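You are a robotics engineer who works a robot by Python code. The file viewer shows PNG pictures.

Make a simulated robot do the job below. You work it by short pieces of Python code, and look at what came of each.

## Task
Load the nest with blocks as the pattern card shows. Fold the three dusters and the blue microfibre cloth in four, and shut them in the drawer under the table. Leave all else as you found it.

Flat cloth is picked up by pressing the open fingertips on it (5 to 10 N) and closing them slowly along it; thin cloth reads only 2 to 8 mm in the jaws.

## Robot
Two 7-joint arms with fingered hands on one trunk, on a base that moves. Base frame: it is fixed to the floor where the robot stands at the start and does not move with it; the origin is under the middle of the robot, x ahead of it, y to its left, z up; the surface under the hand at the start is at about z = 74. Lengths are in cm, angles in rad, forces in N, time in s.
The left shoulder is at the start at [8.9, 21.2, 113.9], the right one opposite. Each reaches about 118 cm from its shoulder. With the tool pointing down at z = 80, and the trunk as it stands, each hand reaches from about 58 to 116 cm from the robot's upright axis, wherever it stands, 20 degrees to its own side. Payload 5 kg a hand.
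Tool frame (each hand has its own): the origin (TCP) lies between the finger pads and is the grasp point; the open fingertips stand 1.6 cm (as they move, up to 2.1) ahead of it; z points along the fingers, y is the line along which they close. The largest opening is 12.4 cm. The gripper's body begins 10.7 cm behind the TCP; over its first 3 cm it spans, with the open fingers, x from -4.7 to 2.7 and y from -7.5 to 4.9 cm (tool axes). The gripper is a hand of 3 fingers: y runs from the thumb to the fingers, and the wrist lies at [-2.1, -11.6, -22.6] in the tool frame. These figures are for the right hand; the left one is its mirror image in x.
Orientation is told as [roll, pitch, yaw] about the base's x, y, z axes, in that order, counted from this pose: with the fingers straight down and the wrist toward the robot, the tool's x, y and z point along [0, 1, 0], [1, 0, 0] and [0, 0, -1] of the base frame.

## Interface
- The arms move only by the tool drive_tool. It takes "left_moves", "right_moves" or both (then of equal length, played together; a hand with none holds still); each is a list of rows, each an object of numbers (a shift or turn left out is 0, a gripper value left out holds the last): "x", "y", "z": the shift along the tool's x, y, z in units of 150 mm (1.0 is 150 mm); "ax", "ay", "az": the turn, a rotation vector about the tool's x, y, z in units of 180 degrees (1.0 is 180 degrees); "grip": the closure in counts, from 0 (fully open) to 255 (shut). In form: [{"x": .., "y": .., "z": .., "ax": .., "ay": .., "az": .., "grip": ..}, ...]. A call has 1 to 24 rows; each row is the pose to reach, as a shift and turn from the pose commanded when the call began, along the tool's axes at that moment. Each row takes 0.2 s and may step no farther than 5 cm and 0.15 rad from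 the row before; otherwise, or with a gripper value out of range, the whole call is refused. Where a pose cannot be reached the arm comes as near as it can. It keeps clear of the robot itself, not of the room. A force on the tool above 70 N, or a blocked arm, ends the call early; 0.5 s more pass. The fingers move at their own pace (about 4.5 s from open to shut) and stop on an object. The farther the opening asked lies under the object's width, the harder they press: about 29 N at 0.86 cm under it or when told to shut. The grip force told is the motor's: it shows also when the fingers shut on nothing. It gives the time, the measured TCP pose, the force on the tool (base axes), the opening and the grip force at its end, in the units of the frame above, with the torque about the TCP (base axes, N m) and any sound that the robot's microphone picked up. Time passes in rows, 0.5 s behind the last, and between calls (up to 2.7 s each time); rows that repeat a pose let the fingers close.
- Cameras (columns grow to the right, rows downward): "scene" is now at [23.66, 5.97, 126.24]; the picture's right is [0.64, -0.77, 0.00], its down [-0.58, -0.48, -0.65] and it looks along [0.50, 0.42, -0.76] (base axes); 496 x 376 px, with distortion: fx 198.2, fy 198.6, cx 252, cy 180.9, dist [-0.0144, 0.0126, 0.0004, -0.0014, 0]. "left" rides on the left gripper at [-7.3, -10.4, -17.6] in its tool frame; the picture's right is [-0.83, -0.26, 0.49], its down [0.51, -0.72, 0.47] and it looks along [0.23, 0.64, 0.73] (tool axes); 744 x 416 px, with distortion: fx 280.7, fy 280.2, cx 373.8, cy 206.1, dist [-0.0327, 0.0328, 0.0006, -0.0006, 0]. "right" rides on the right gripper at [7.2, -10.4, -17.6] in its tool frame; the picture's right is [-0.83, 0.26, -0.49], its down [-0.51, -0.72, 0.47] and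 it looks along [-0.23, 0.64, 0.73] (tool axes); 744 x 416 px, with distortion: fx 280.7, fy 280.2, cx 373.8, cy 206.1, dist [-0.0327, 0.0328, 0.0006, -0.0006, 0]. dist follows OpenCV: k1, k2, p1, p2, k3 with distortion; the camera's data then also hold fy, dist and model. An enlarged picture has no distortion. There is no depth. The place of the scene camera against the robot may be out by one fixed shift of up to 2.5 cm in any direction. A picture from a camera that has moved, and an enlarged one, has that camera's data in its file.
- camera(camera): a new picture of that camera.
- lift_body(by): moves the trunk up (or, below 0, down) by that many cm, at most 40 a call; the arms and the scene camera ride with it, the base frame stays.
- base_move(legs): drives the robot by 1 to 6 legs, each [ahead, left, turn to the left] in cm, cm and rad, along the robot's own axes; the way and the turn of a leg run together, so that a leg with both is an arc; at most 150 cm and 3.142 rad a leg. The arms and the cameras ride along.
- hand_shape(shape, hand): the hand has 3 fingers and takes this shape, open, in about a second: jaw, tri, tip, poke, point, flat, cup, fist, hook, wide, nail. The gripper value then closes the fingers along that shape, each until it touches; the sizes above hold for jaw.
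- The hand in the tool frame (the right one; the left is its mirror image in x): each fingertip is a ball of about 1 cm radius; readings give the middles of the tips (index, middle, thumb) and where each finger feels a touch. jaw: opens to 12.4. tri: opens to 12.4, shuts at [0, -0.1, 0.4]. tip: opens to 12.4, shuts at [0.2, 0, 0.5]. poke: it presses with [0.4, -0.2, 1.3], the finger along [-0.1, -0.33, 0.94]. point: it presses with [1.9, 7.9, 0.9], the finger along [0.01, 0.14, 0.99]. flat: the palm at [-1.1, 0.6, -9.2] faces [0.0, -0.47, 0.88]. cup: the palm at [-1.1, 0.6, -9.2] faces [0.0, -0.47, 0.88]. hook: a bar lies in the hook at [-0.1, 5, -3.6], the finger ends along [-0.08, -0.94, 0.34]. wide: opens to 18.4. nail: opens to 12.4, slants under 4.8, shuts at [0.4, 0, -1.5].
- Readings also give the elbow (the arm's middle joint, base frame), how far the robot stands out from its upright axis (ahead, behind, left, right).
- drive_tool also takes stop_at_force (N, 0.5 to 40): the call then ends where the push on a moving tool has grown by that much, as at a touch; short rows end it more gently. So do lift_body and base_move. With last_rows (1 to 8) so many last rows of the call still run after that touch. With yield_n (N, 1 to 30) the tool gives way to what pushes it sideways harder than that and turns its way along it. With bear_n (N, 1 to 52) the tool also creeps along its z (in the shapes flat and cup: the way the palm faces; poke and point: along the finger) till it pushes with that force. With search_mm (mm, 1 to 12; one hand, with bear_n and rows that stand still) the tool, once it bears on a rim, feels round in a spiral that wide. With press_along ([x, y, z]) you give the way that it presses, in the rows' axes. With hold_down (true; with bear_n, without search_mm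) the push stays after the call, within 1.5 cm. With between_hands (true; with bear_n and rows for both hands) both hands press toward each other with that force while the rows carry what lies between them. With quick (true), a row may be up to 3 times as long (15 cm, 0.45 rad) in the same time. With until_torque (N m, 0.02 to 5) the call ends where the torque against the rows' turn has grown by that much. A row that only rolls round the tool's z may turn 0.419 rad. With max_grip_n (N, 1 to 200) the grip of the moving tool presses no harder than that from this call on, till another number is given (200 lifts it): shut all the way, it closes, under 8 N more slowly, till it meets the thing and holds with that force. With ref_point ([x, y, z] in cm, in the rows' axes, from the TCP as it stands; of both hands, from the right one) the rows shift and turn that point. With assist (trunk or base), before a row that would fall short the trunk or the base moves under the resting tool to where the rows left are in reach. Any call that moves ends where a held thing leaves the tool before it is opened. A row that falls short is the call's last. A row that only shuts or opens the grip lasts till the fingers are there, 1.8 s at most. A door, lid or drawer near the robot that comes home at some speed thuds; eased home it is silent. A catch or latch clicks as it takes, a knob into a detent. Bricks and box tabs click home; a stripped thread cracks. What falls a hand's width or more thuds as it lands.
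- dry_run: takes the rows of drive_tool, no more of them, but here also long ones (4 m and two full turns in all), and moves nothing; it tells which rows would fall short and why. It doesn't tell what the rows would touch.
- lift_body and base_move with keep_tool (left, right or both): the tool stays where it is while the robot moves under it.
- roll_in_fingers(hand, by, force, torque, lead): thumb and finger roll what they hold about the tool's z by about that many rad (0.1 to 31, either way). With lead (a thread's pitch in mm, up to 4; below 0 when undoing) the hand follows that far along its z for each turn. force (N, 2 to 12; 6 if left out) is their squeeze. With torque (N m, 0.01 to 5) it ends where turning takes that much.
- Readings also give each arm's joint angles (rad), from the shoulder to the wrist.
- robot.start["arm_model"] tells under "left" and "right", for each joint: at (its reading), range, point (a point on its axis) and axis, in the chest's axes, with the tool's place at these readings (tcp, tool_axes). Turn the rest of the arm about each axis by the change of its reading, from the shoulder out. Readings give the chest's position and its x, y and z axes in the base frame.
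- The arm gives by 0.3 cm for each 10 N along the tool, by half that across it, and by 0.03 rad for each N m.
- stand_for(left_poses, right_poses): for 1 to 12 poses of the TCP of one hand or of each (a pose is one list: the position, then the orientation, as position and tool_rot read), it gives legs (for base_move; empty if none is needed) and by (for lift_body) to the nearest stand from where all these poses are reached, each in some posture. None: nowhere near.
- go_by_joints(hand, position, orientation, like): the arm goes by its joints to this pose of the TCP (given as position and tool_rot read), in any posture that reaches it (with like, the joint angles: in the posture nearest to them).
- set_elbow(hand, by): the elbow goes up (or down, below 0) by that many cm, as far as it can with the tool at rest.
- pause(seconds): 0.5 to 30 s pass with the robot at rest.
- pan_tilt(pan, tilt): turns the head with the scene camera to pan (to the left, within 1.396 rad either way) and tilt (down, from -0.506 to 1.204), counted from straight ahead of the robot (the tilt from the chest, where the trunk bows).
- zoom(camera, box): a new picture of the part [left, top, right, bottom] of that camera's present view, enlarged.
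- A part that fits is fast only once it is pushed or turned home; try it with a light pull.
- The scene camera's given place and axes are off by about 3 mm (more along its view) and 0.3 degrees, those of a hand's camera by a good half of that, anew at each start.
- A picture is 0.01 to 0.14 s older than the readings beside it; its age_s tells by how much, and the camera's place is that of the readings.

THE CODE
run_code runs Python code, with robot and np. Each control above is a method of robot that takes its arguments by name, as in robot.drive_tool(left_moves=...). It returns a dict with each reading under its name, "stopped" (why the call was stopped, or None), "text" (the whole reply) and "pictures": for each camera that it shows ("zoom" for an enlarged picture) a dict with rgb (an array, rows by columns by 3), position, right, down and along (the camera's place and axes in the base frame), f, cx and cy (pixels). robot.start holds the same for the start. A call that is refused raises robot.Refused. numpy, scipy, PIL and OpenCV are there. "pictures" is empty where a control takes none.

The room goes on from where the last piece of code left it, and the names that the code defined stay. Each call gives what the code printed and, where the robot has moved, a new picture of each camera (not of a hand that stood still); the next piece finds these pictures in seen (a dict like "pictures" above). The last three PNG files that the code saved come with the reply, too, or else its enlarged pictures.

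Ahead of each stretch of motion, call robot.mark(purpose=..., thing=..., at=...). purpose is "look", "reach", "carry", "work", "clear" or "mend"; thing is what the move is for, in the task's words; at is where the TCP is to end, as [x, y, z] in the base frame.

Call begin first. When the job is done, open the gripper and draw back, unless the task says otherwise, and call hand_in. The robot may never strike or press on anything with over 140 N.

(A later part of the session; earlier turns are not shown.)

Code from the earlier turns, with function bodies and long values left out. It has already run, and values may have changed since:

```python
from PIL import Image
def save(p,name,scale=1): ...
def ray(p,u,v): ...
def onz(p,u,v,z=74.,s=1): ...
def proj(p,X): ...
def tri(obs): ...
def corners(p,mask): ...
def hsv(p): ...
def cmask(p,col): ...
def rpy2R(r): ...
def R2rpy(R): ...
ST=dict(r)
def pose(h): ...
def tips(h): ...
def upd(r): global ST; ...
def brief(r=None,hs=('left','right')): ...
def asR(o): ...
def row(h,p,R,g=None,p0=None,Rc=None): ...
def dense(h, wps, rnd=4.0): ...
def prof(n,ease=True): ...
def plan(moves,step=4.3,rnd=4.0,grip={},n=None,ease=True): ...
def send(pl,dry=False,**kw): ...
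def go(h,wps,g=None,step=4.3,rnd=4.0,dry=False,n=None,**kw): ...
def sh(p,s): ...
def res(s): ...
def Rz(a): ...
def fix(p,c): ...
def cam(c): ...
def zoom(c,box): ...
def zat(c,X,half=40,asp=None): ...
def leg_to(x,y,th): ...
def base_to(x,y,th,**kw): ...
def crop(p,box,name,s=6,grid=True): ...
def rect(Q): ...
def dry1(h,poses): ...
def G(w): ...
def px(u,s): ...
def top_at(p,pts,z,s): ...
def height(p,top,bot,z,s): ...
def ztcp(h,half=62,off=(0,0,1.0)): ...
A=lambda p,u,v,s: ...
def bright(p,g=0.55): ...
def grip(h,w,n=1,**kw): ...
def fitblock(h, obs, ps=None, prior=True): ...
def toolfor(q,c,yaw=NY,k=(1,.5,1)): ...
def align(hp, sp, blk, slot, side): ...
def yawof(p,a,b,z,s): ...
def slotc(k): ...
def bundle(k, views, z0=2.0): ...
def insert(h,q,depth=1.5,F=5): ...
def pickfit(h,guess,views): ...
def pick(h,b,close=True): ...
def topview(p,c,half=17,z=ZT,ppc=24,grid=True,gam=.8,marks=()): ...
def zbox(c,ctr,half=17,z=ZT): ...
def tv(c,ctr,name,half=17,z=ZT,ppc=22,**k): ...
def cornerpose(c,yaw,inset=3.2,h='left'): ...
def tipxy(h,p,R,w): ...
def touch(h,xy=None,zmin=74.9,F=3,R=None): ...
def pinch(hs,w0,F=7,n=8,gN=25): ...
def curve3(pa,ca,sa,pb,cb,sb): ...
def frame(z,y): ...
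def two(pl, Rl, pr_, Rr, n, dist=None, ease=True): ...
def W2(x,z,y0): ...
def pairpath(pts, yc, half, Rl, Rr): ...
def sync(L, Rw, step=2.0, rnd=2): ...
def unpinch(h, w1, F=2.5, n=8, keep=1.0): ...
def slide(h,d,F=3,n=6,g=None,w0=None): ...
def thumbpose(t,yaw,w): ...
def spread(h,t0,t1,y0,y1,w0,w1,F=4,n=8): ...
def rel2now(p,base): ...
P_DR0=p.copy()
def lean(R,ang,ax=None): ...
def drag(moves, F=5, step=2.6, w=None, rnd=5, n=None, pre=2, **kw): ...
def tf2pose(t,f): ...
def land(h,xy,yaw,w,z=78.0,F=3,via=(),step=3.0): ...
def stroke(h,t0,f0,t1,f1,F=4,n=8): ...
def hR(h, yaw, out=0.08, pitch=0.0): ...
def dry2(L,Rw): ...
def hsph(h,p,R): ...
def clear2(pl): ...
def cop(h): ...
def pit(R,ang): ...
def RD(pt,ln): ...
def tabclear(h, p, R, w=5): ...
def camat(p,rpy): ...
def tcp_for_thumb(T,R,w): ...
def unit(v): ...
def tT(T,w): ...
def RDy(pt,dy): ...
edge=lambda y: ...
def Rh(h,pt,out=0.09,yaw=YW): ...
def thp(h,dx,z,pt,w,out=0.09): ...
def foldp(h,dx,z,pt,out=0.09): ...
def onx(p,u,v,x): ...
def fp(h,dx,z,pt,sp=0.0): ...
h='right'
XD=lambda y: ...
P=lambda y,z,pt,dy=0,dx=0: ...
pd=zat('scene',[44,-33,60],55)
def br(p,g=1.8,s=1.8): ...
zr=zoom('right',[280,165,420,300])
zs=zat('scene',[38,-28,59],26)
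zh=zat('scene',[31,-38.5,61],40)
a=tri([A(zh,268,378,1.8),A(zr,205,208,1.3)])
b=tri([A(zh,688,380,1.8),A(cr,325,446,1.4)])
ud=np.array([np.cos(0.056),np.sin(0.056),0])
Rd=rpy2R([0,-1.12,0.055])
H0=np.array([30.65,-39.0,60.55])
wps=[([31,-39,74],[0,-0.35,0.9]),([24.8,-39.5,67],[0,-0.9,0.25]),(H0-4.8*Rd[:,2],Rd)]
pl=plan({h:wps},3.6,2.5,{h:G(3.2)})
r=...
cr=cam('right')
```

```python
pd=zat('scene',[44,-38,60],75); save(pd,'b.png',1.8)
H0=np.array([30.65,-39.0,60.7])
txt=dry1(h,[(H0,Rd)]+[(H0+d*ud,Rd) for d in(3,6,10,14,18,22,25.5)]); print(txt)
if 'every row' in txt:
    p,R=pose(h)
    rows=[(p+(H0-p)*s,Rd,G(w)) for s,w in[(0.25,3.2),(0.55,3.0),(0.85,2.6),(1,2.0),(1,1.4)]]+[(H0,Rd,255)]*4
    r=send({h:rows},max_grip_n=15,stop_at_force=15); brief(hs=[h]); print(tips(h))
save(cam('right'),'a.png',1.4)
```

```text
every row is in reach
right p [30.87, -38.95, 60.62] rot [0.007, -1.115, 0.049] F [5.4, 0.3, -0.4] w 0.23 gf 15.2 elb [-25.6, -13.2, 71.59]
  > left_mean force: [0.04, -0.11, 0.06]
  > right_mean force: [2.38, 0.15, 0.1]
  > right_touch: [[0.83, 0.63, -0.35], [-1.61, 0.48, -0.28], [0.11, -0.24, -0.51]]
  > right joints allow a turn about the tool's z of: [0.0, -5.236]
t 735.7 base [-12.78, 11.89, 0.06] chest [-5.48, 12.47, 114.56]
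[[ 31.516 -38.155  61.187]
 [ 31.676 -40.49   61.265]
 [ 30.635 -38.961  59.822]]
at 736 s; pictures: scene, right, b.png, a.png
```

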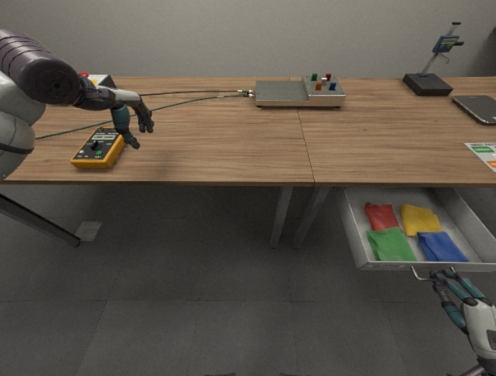

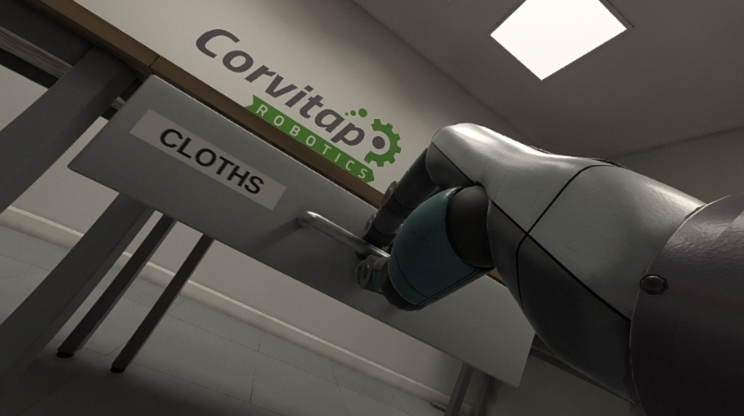

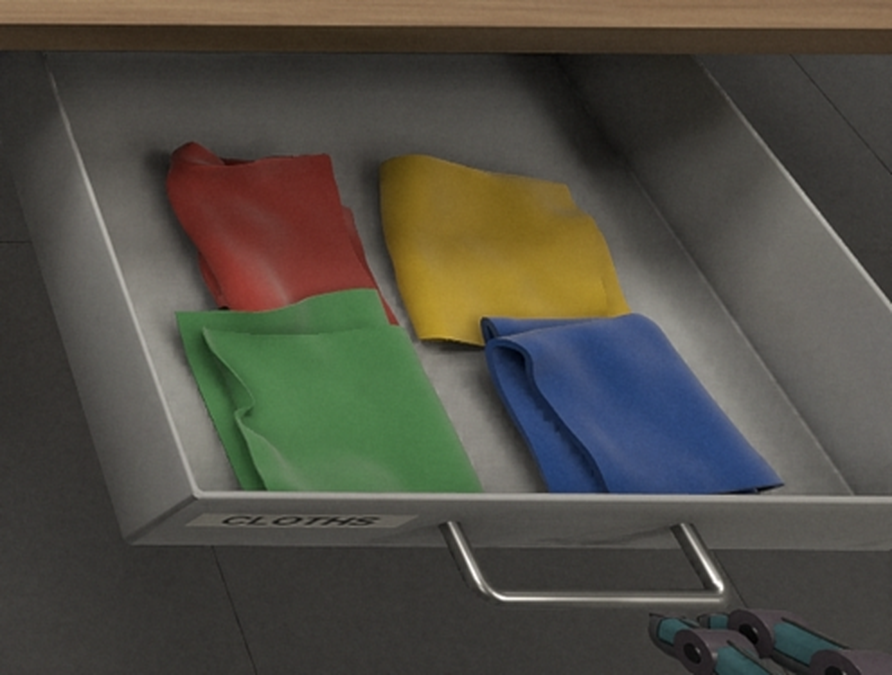

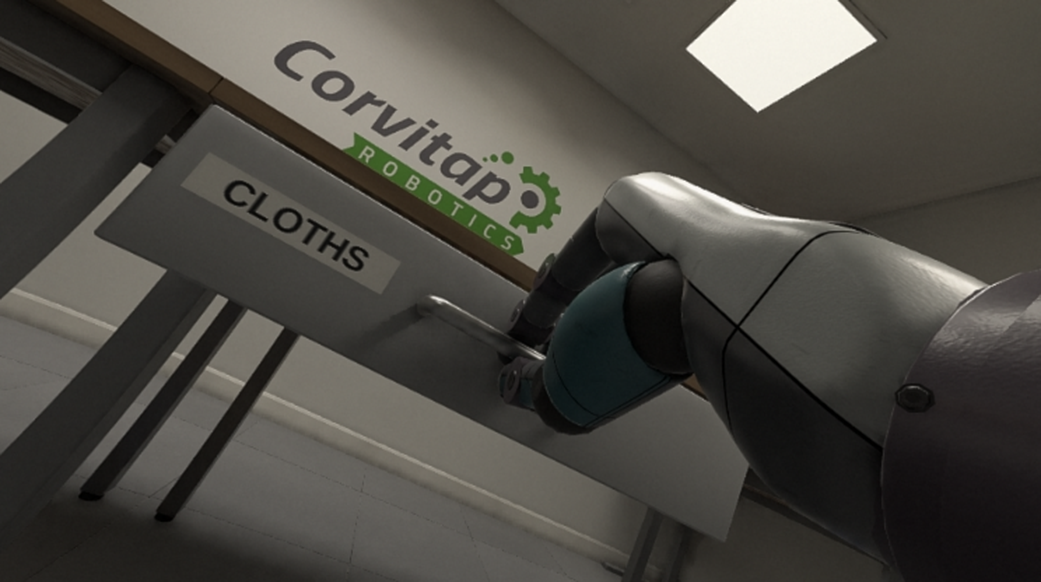

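```python
p,R=pose(h); ud=np.array([np.cos(0.057),np.sin(0.057),0])
robot.mark(purpose='work',thing='drawer',at=[float(x) for x in p+24.8*ud])
n=16; s=np.cumsum(np.r_[0.5,1.0,1.4,[1.6]*10,1.3,1.0,0.7]); print(s[-1])
r=send({h:[(p+d*ud,R,None) for d in s]},yield_n=8); brief(hs=[h])
if not r['stopped']:
    p1,R1=pose(h)
    r=send({h:[(p1+d*ud,R1,None) for d in np.arange(1,15)*0.4]},yield_n=8,stop_at_force=12); brief(hs=[h])
save(cam('right'),'a.png',1.4)
pd=zat('scene',[57,-38,62],70); save(pd,'b.png',1.8)
```

```text
21.9
right p [52.57, -37.82, 60.64] rot [0.004, -1.121, 0.05] F [-2.1, 0.0, -0.9] w 0.08 gf 14.5 elb [-9.0, -16.9, 66.6]
  > right_touch: [-, -, [0.16, -0.42, -0.69]]
  > right joints allow a turn about the tool's z of: [1.92, -5.236]
t 739.4 base [-12.79, 11.89, 0.06] chest [-5.48, 12.43, 114.56]
STOPPED: stopped in row 14 (right hand): the force on the tool changed by as much as was asked; the commanded pose now lies on the row's line, as far along as the tool got
right p [57.18, -37.54, 60.63] rot [0.009, -1.126, 0.051] F [-5.0, -0.1, -0.2] w 0.08 gf 14.9 elb [-4.71, -17.19, 66.3]
  > right_touch: [-, -, [0.01, -0.78, -2.02]]
  > right joints allow a turn about the tool's z of: [1.92, -5.585]
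  > heard: thud
  > stopped in row 14 (right hand): the force on the tool changed by as much as was asked; the commanded pose now lies on the row's line, as far along as the tool got
t 742.7 base [-12.77, 11.89, 0.06] chest [-5.49, 12.47, 114.56]
at 743 s; pictures: scene, right, a.png, b.png
```

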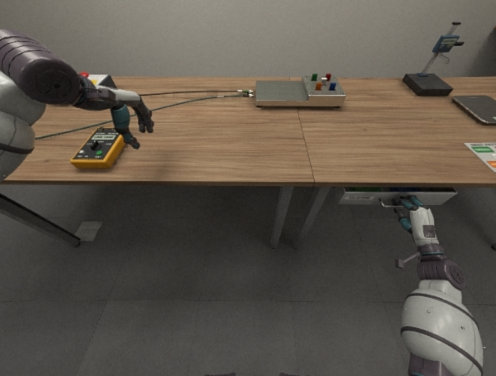

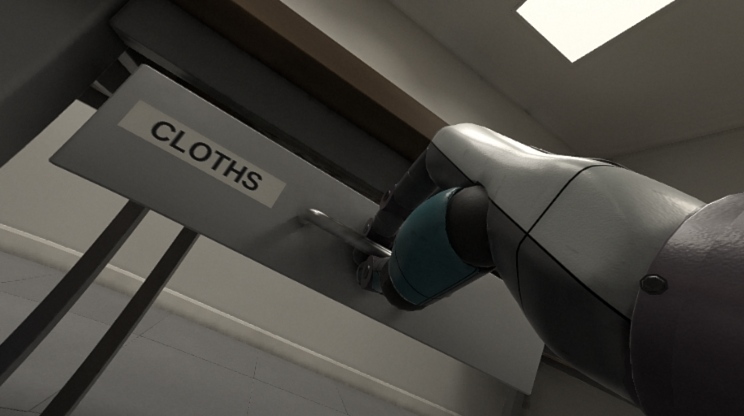

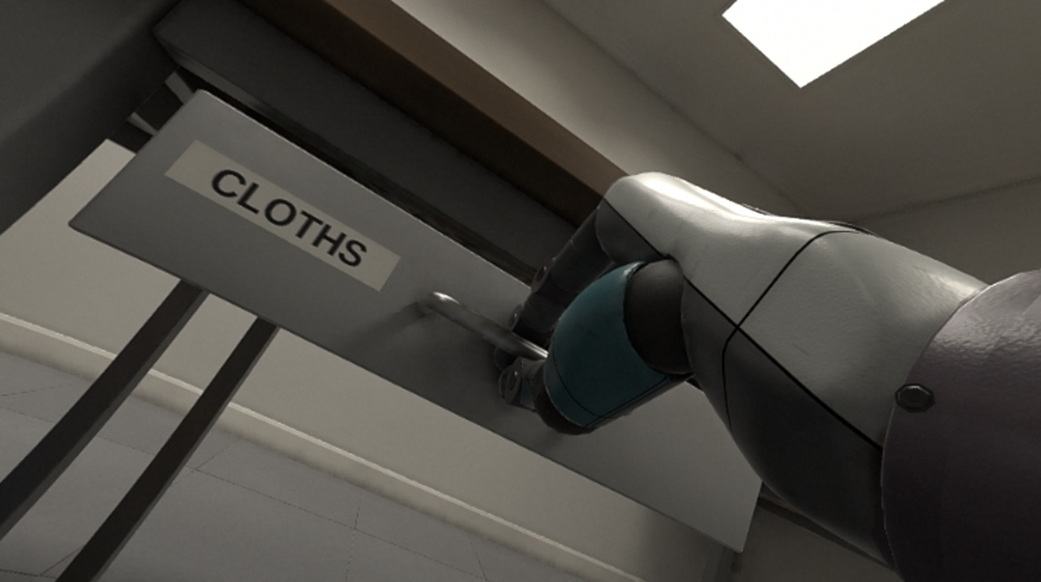

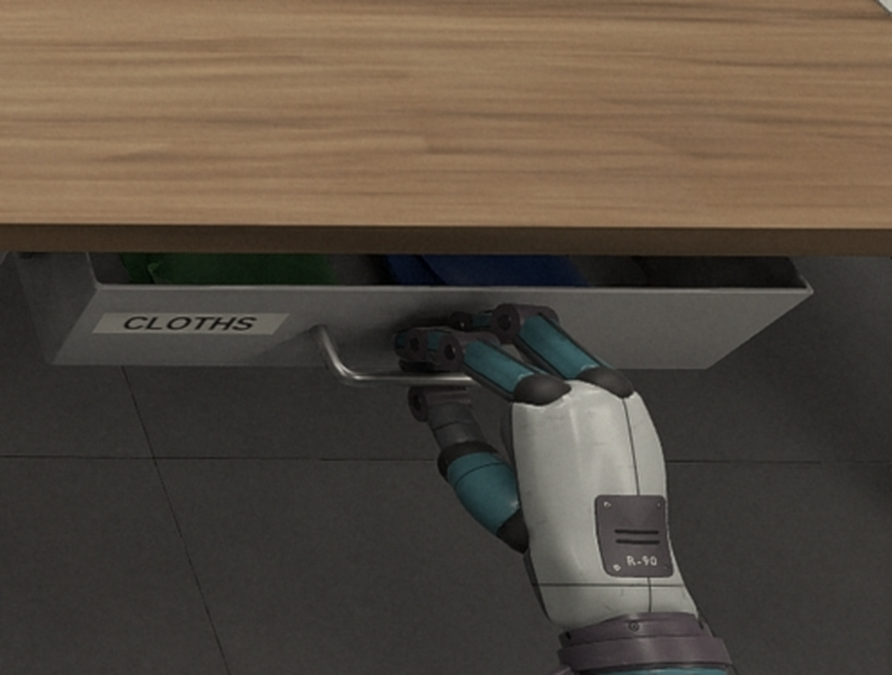

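```python
print('bar',onz(pd,px(400,1.8),px(378,1.8),61.1),'front top',onz(pd,px(100,1.8),px(285,1.8),64.87),onz(pd,px(808,1.8),px(290,1.8),64.87))
p,R=pose(h); z=R[:,2]
rows=[(p-0.15*z,R,G(1.5)),(p-0.4*z,R,G(2.2)),(p-0.6*z,R,G(2.9)),(p-0.8*z,R,G(3.5)),(p-1.0*z,R,G(4.0)),(p-1.6*z,R,G(4.0))]
rows+=[(p-d*z,R,G(4.0)) for d in(2.8,4.4,6.2)]
robot.mark(purpose='clear',thing='drawer',at=[44,-37,72])
wps=[(p-9*z,R),([44,-37,72],[0,-0.9,0.055])]
print(dry1(h,[(a,b) for a,b,c in rows[-2:]]+wps))
r=send({h:rows},max_grip_n=200); brief(hs=[h])
pd=zat('scene',[57,-38,62],70); save(pd,'b.png',1.8)
save(cam('right'),'a.png',1.4)
```

```text
bar [ 54.616 -34.616  61.1  ] front top [ 57.581 -16.606  64.87 ] [ 59.599 -57.576  64.87 ]
every row is in reach
right p [51.75, -37.82, 63.33] rot [0.007, -1.12, 0.051] F [0.9, -0.1, -0.1] w 4.13 gf 0.0 elb [-10.42, -17.31, 66.91]
  > right joints allow a turn about the tool's z of: [1.92, -5.061]
t 745.0 base [-12.79, 11.89, 0.06] chest [-5.5, 12.48, 114.55]
at 745 s; pictures: scene, right, b.png, a.png
```

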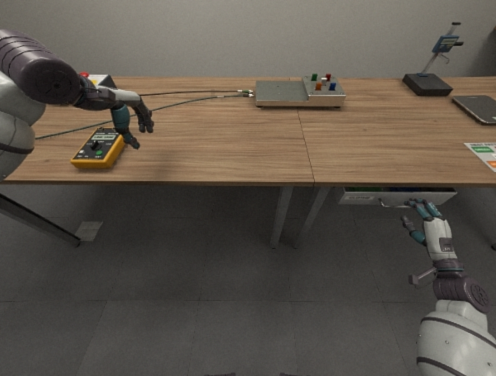

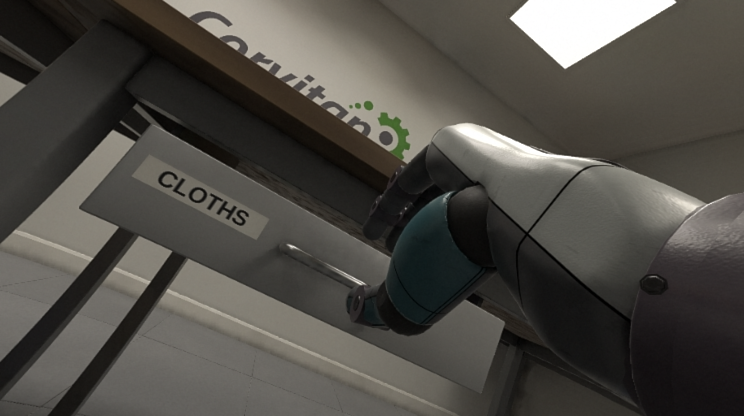

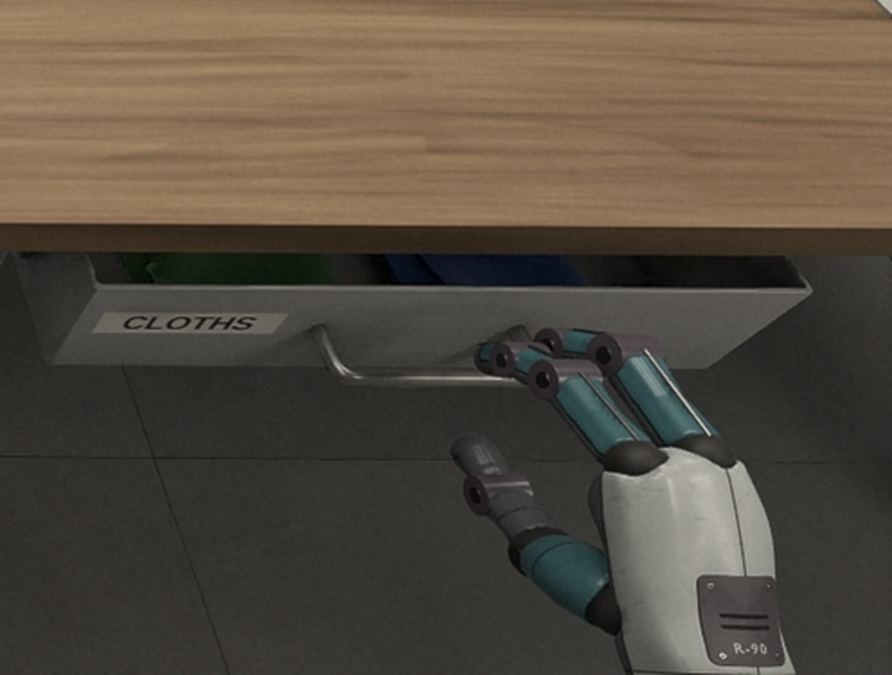

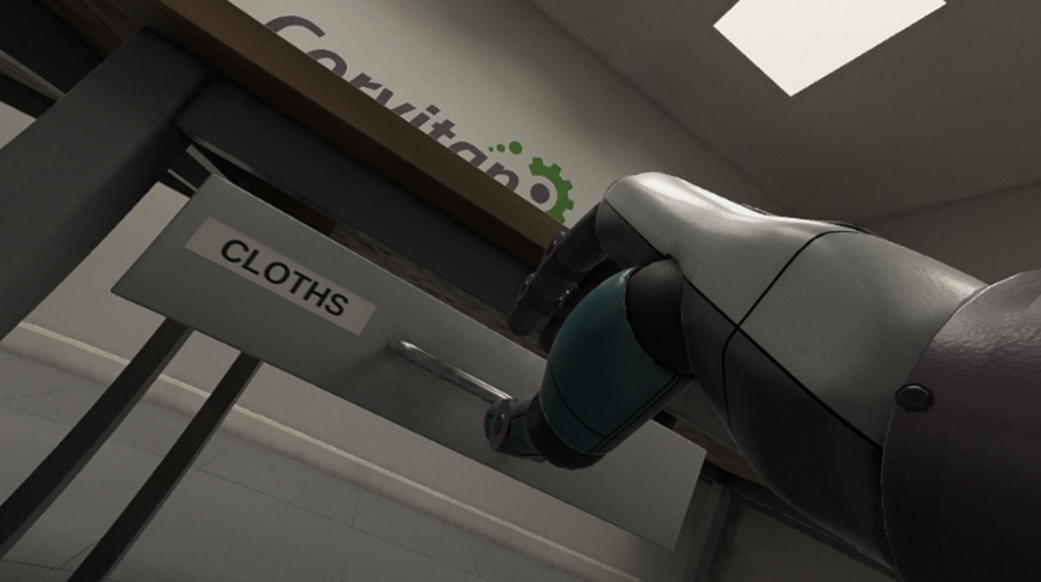

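```python
p,R=pose('right'); pL,RL=pose('left')
pl=sync([(pL+[-3,0.5,1],RL),(pL+[-8,1,2.5],RL)],[(p+[-4.5,-0.2,1.6],R),(np.array([41,-38,69]),rpy2R([0,-0.95,0.055]))],step=1.6,rnd=1.5)
n=len(pl['left'])
for hh in pl: pl[hh]=[(a,b,0) for a,b,c in pl[hh]]
r=send(pl,dry=True); print(n)
if 'every row' in r['text']:
    robot.mark(purpose='clear',thing='drawer',at=[41,-38,69])
    r=send(pl); brief()
save(cam('scene'),'a.png',2)
save(zat('scene',[104,-12,80],34),'b.png',1.6)
save(robot.start['pictures']['scene'],'c.png',2)
```

```text
every row is in reach
left fingertips at the last pose, as now bent (base frame): [[52.4, 50.0, 89.9], [52.5, 52.4, 89.8], [45.4, 51.2, 90.0]]
right fingertips at the last pose, as now bent (base frame): [[43.0, -37.1, 71.2], [43.0, -39.4, 71.2], [39.4, -38.1, 66.3]]
9
left p [48.96, 51.03, 90.33] rot [-0.007, 0.0, -0.049] F [0.1, -0.4, -0.2] w 11.89 gf 0.1 elb [3.19, 79.2, 100.81]
right p [40.96, -38.04, 69.0] rot [0.0, -0.949, 0.051] F [1.3, -0.3, 0.0] w 11.62 gf 0.0 elb [-25.0, -24.8, 74.29]
  > left joints allow a turn about the tool's z of: [3.665, -2.094]
  > right joints allow a turn about the tool's z of: [1.571, -4.712]
t 747.3 base [-12.79, 11.89, 0.06] chest [-5.51, 12.46, 114.61]
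at 748 s; pictures: scene, right, left, a.png, b.png, c.png
```

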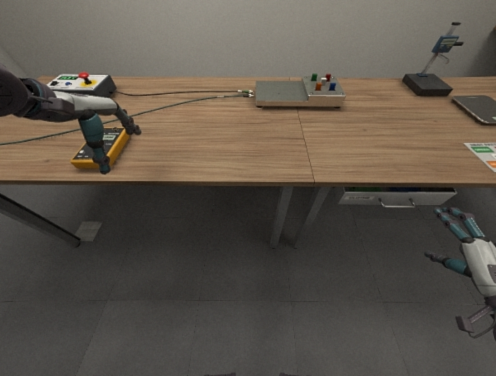

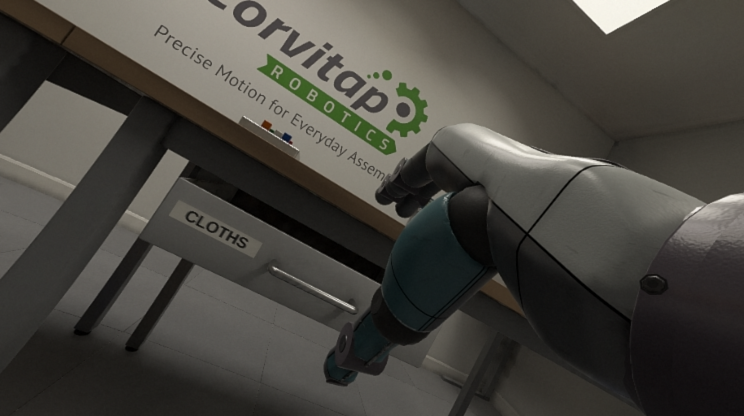

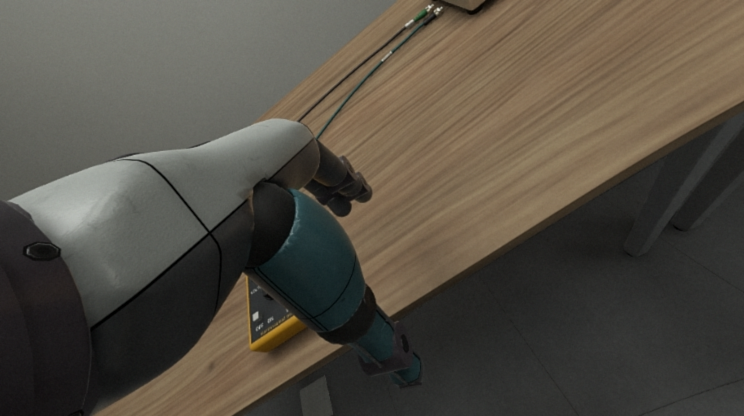

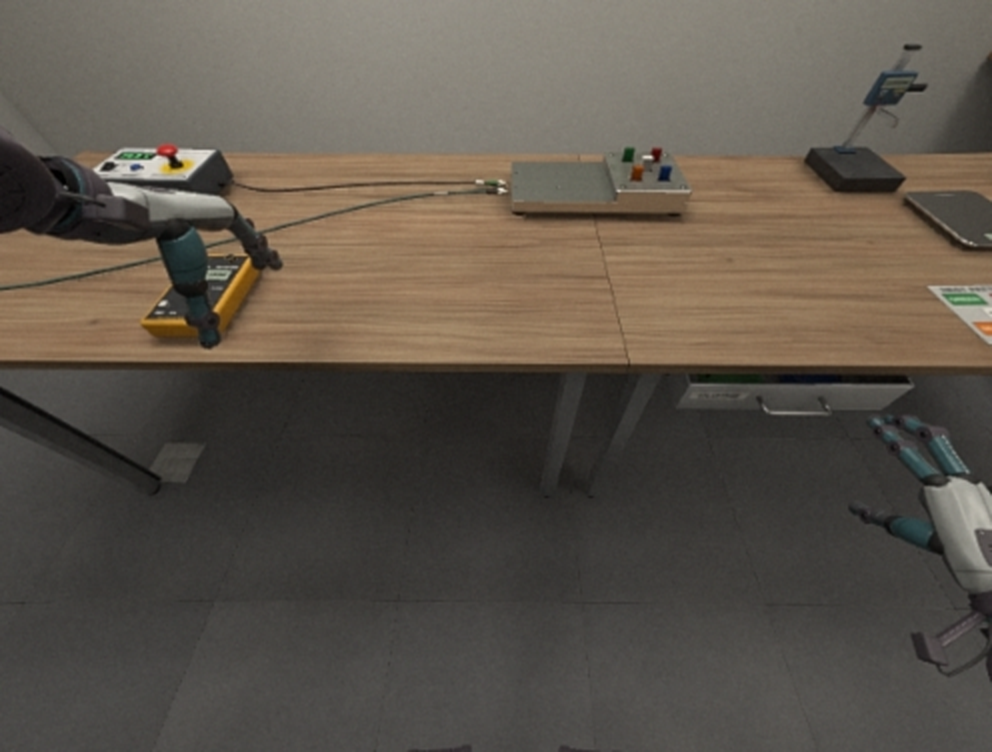

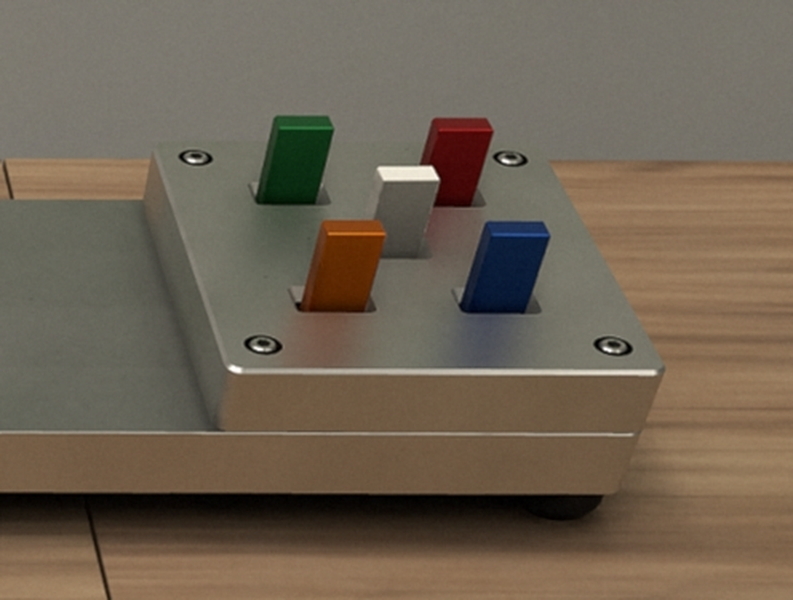

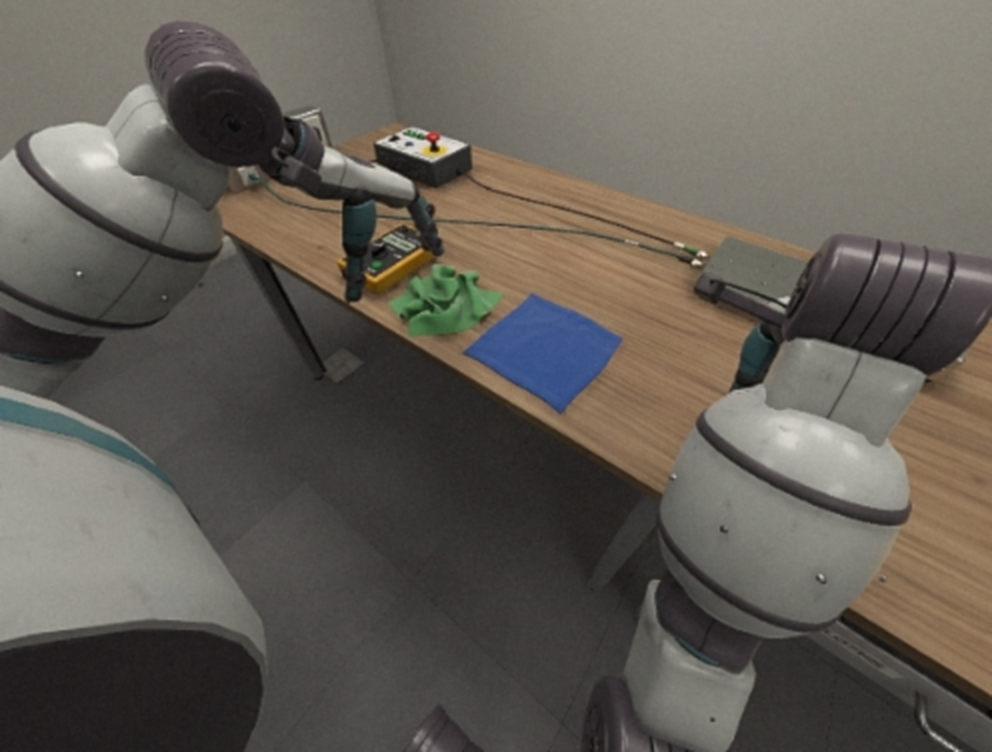

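Request:
hand_in()

```text
Handed in.
```

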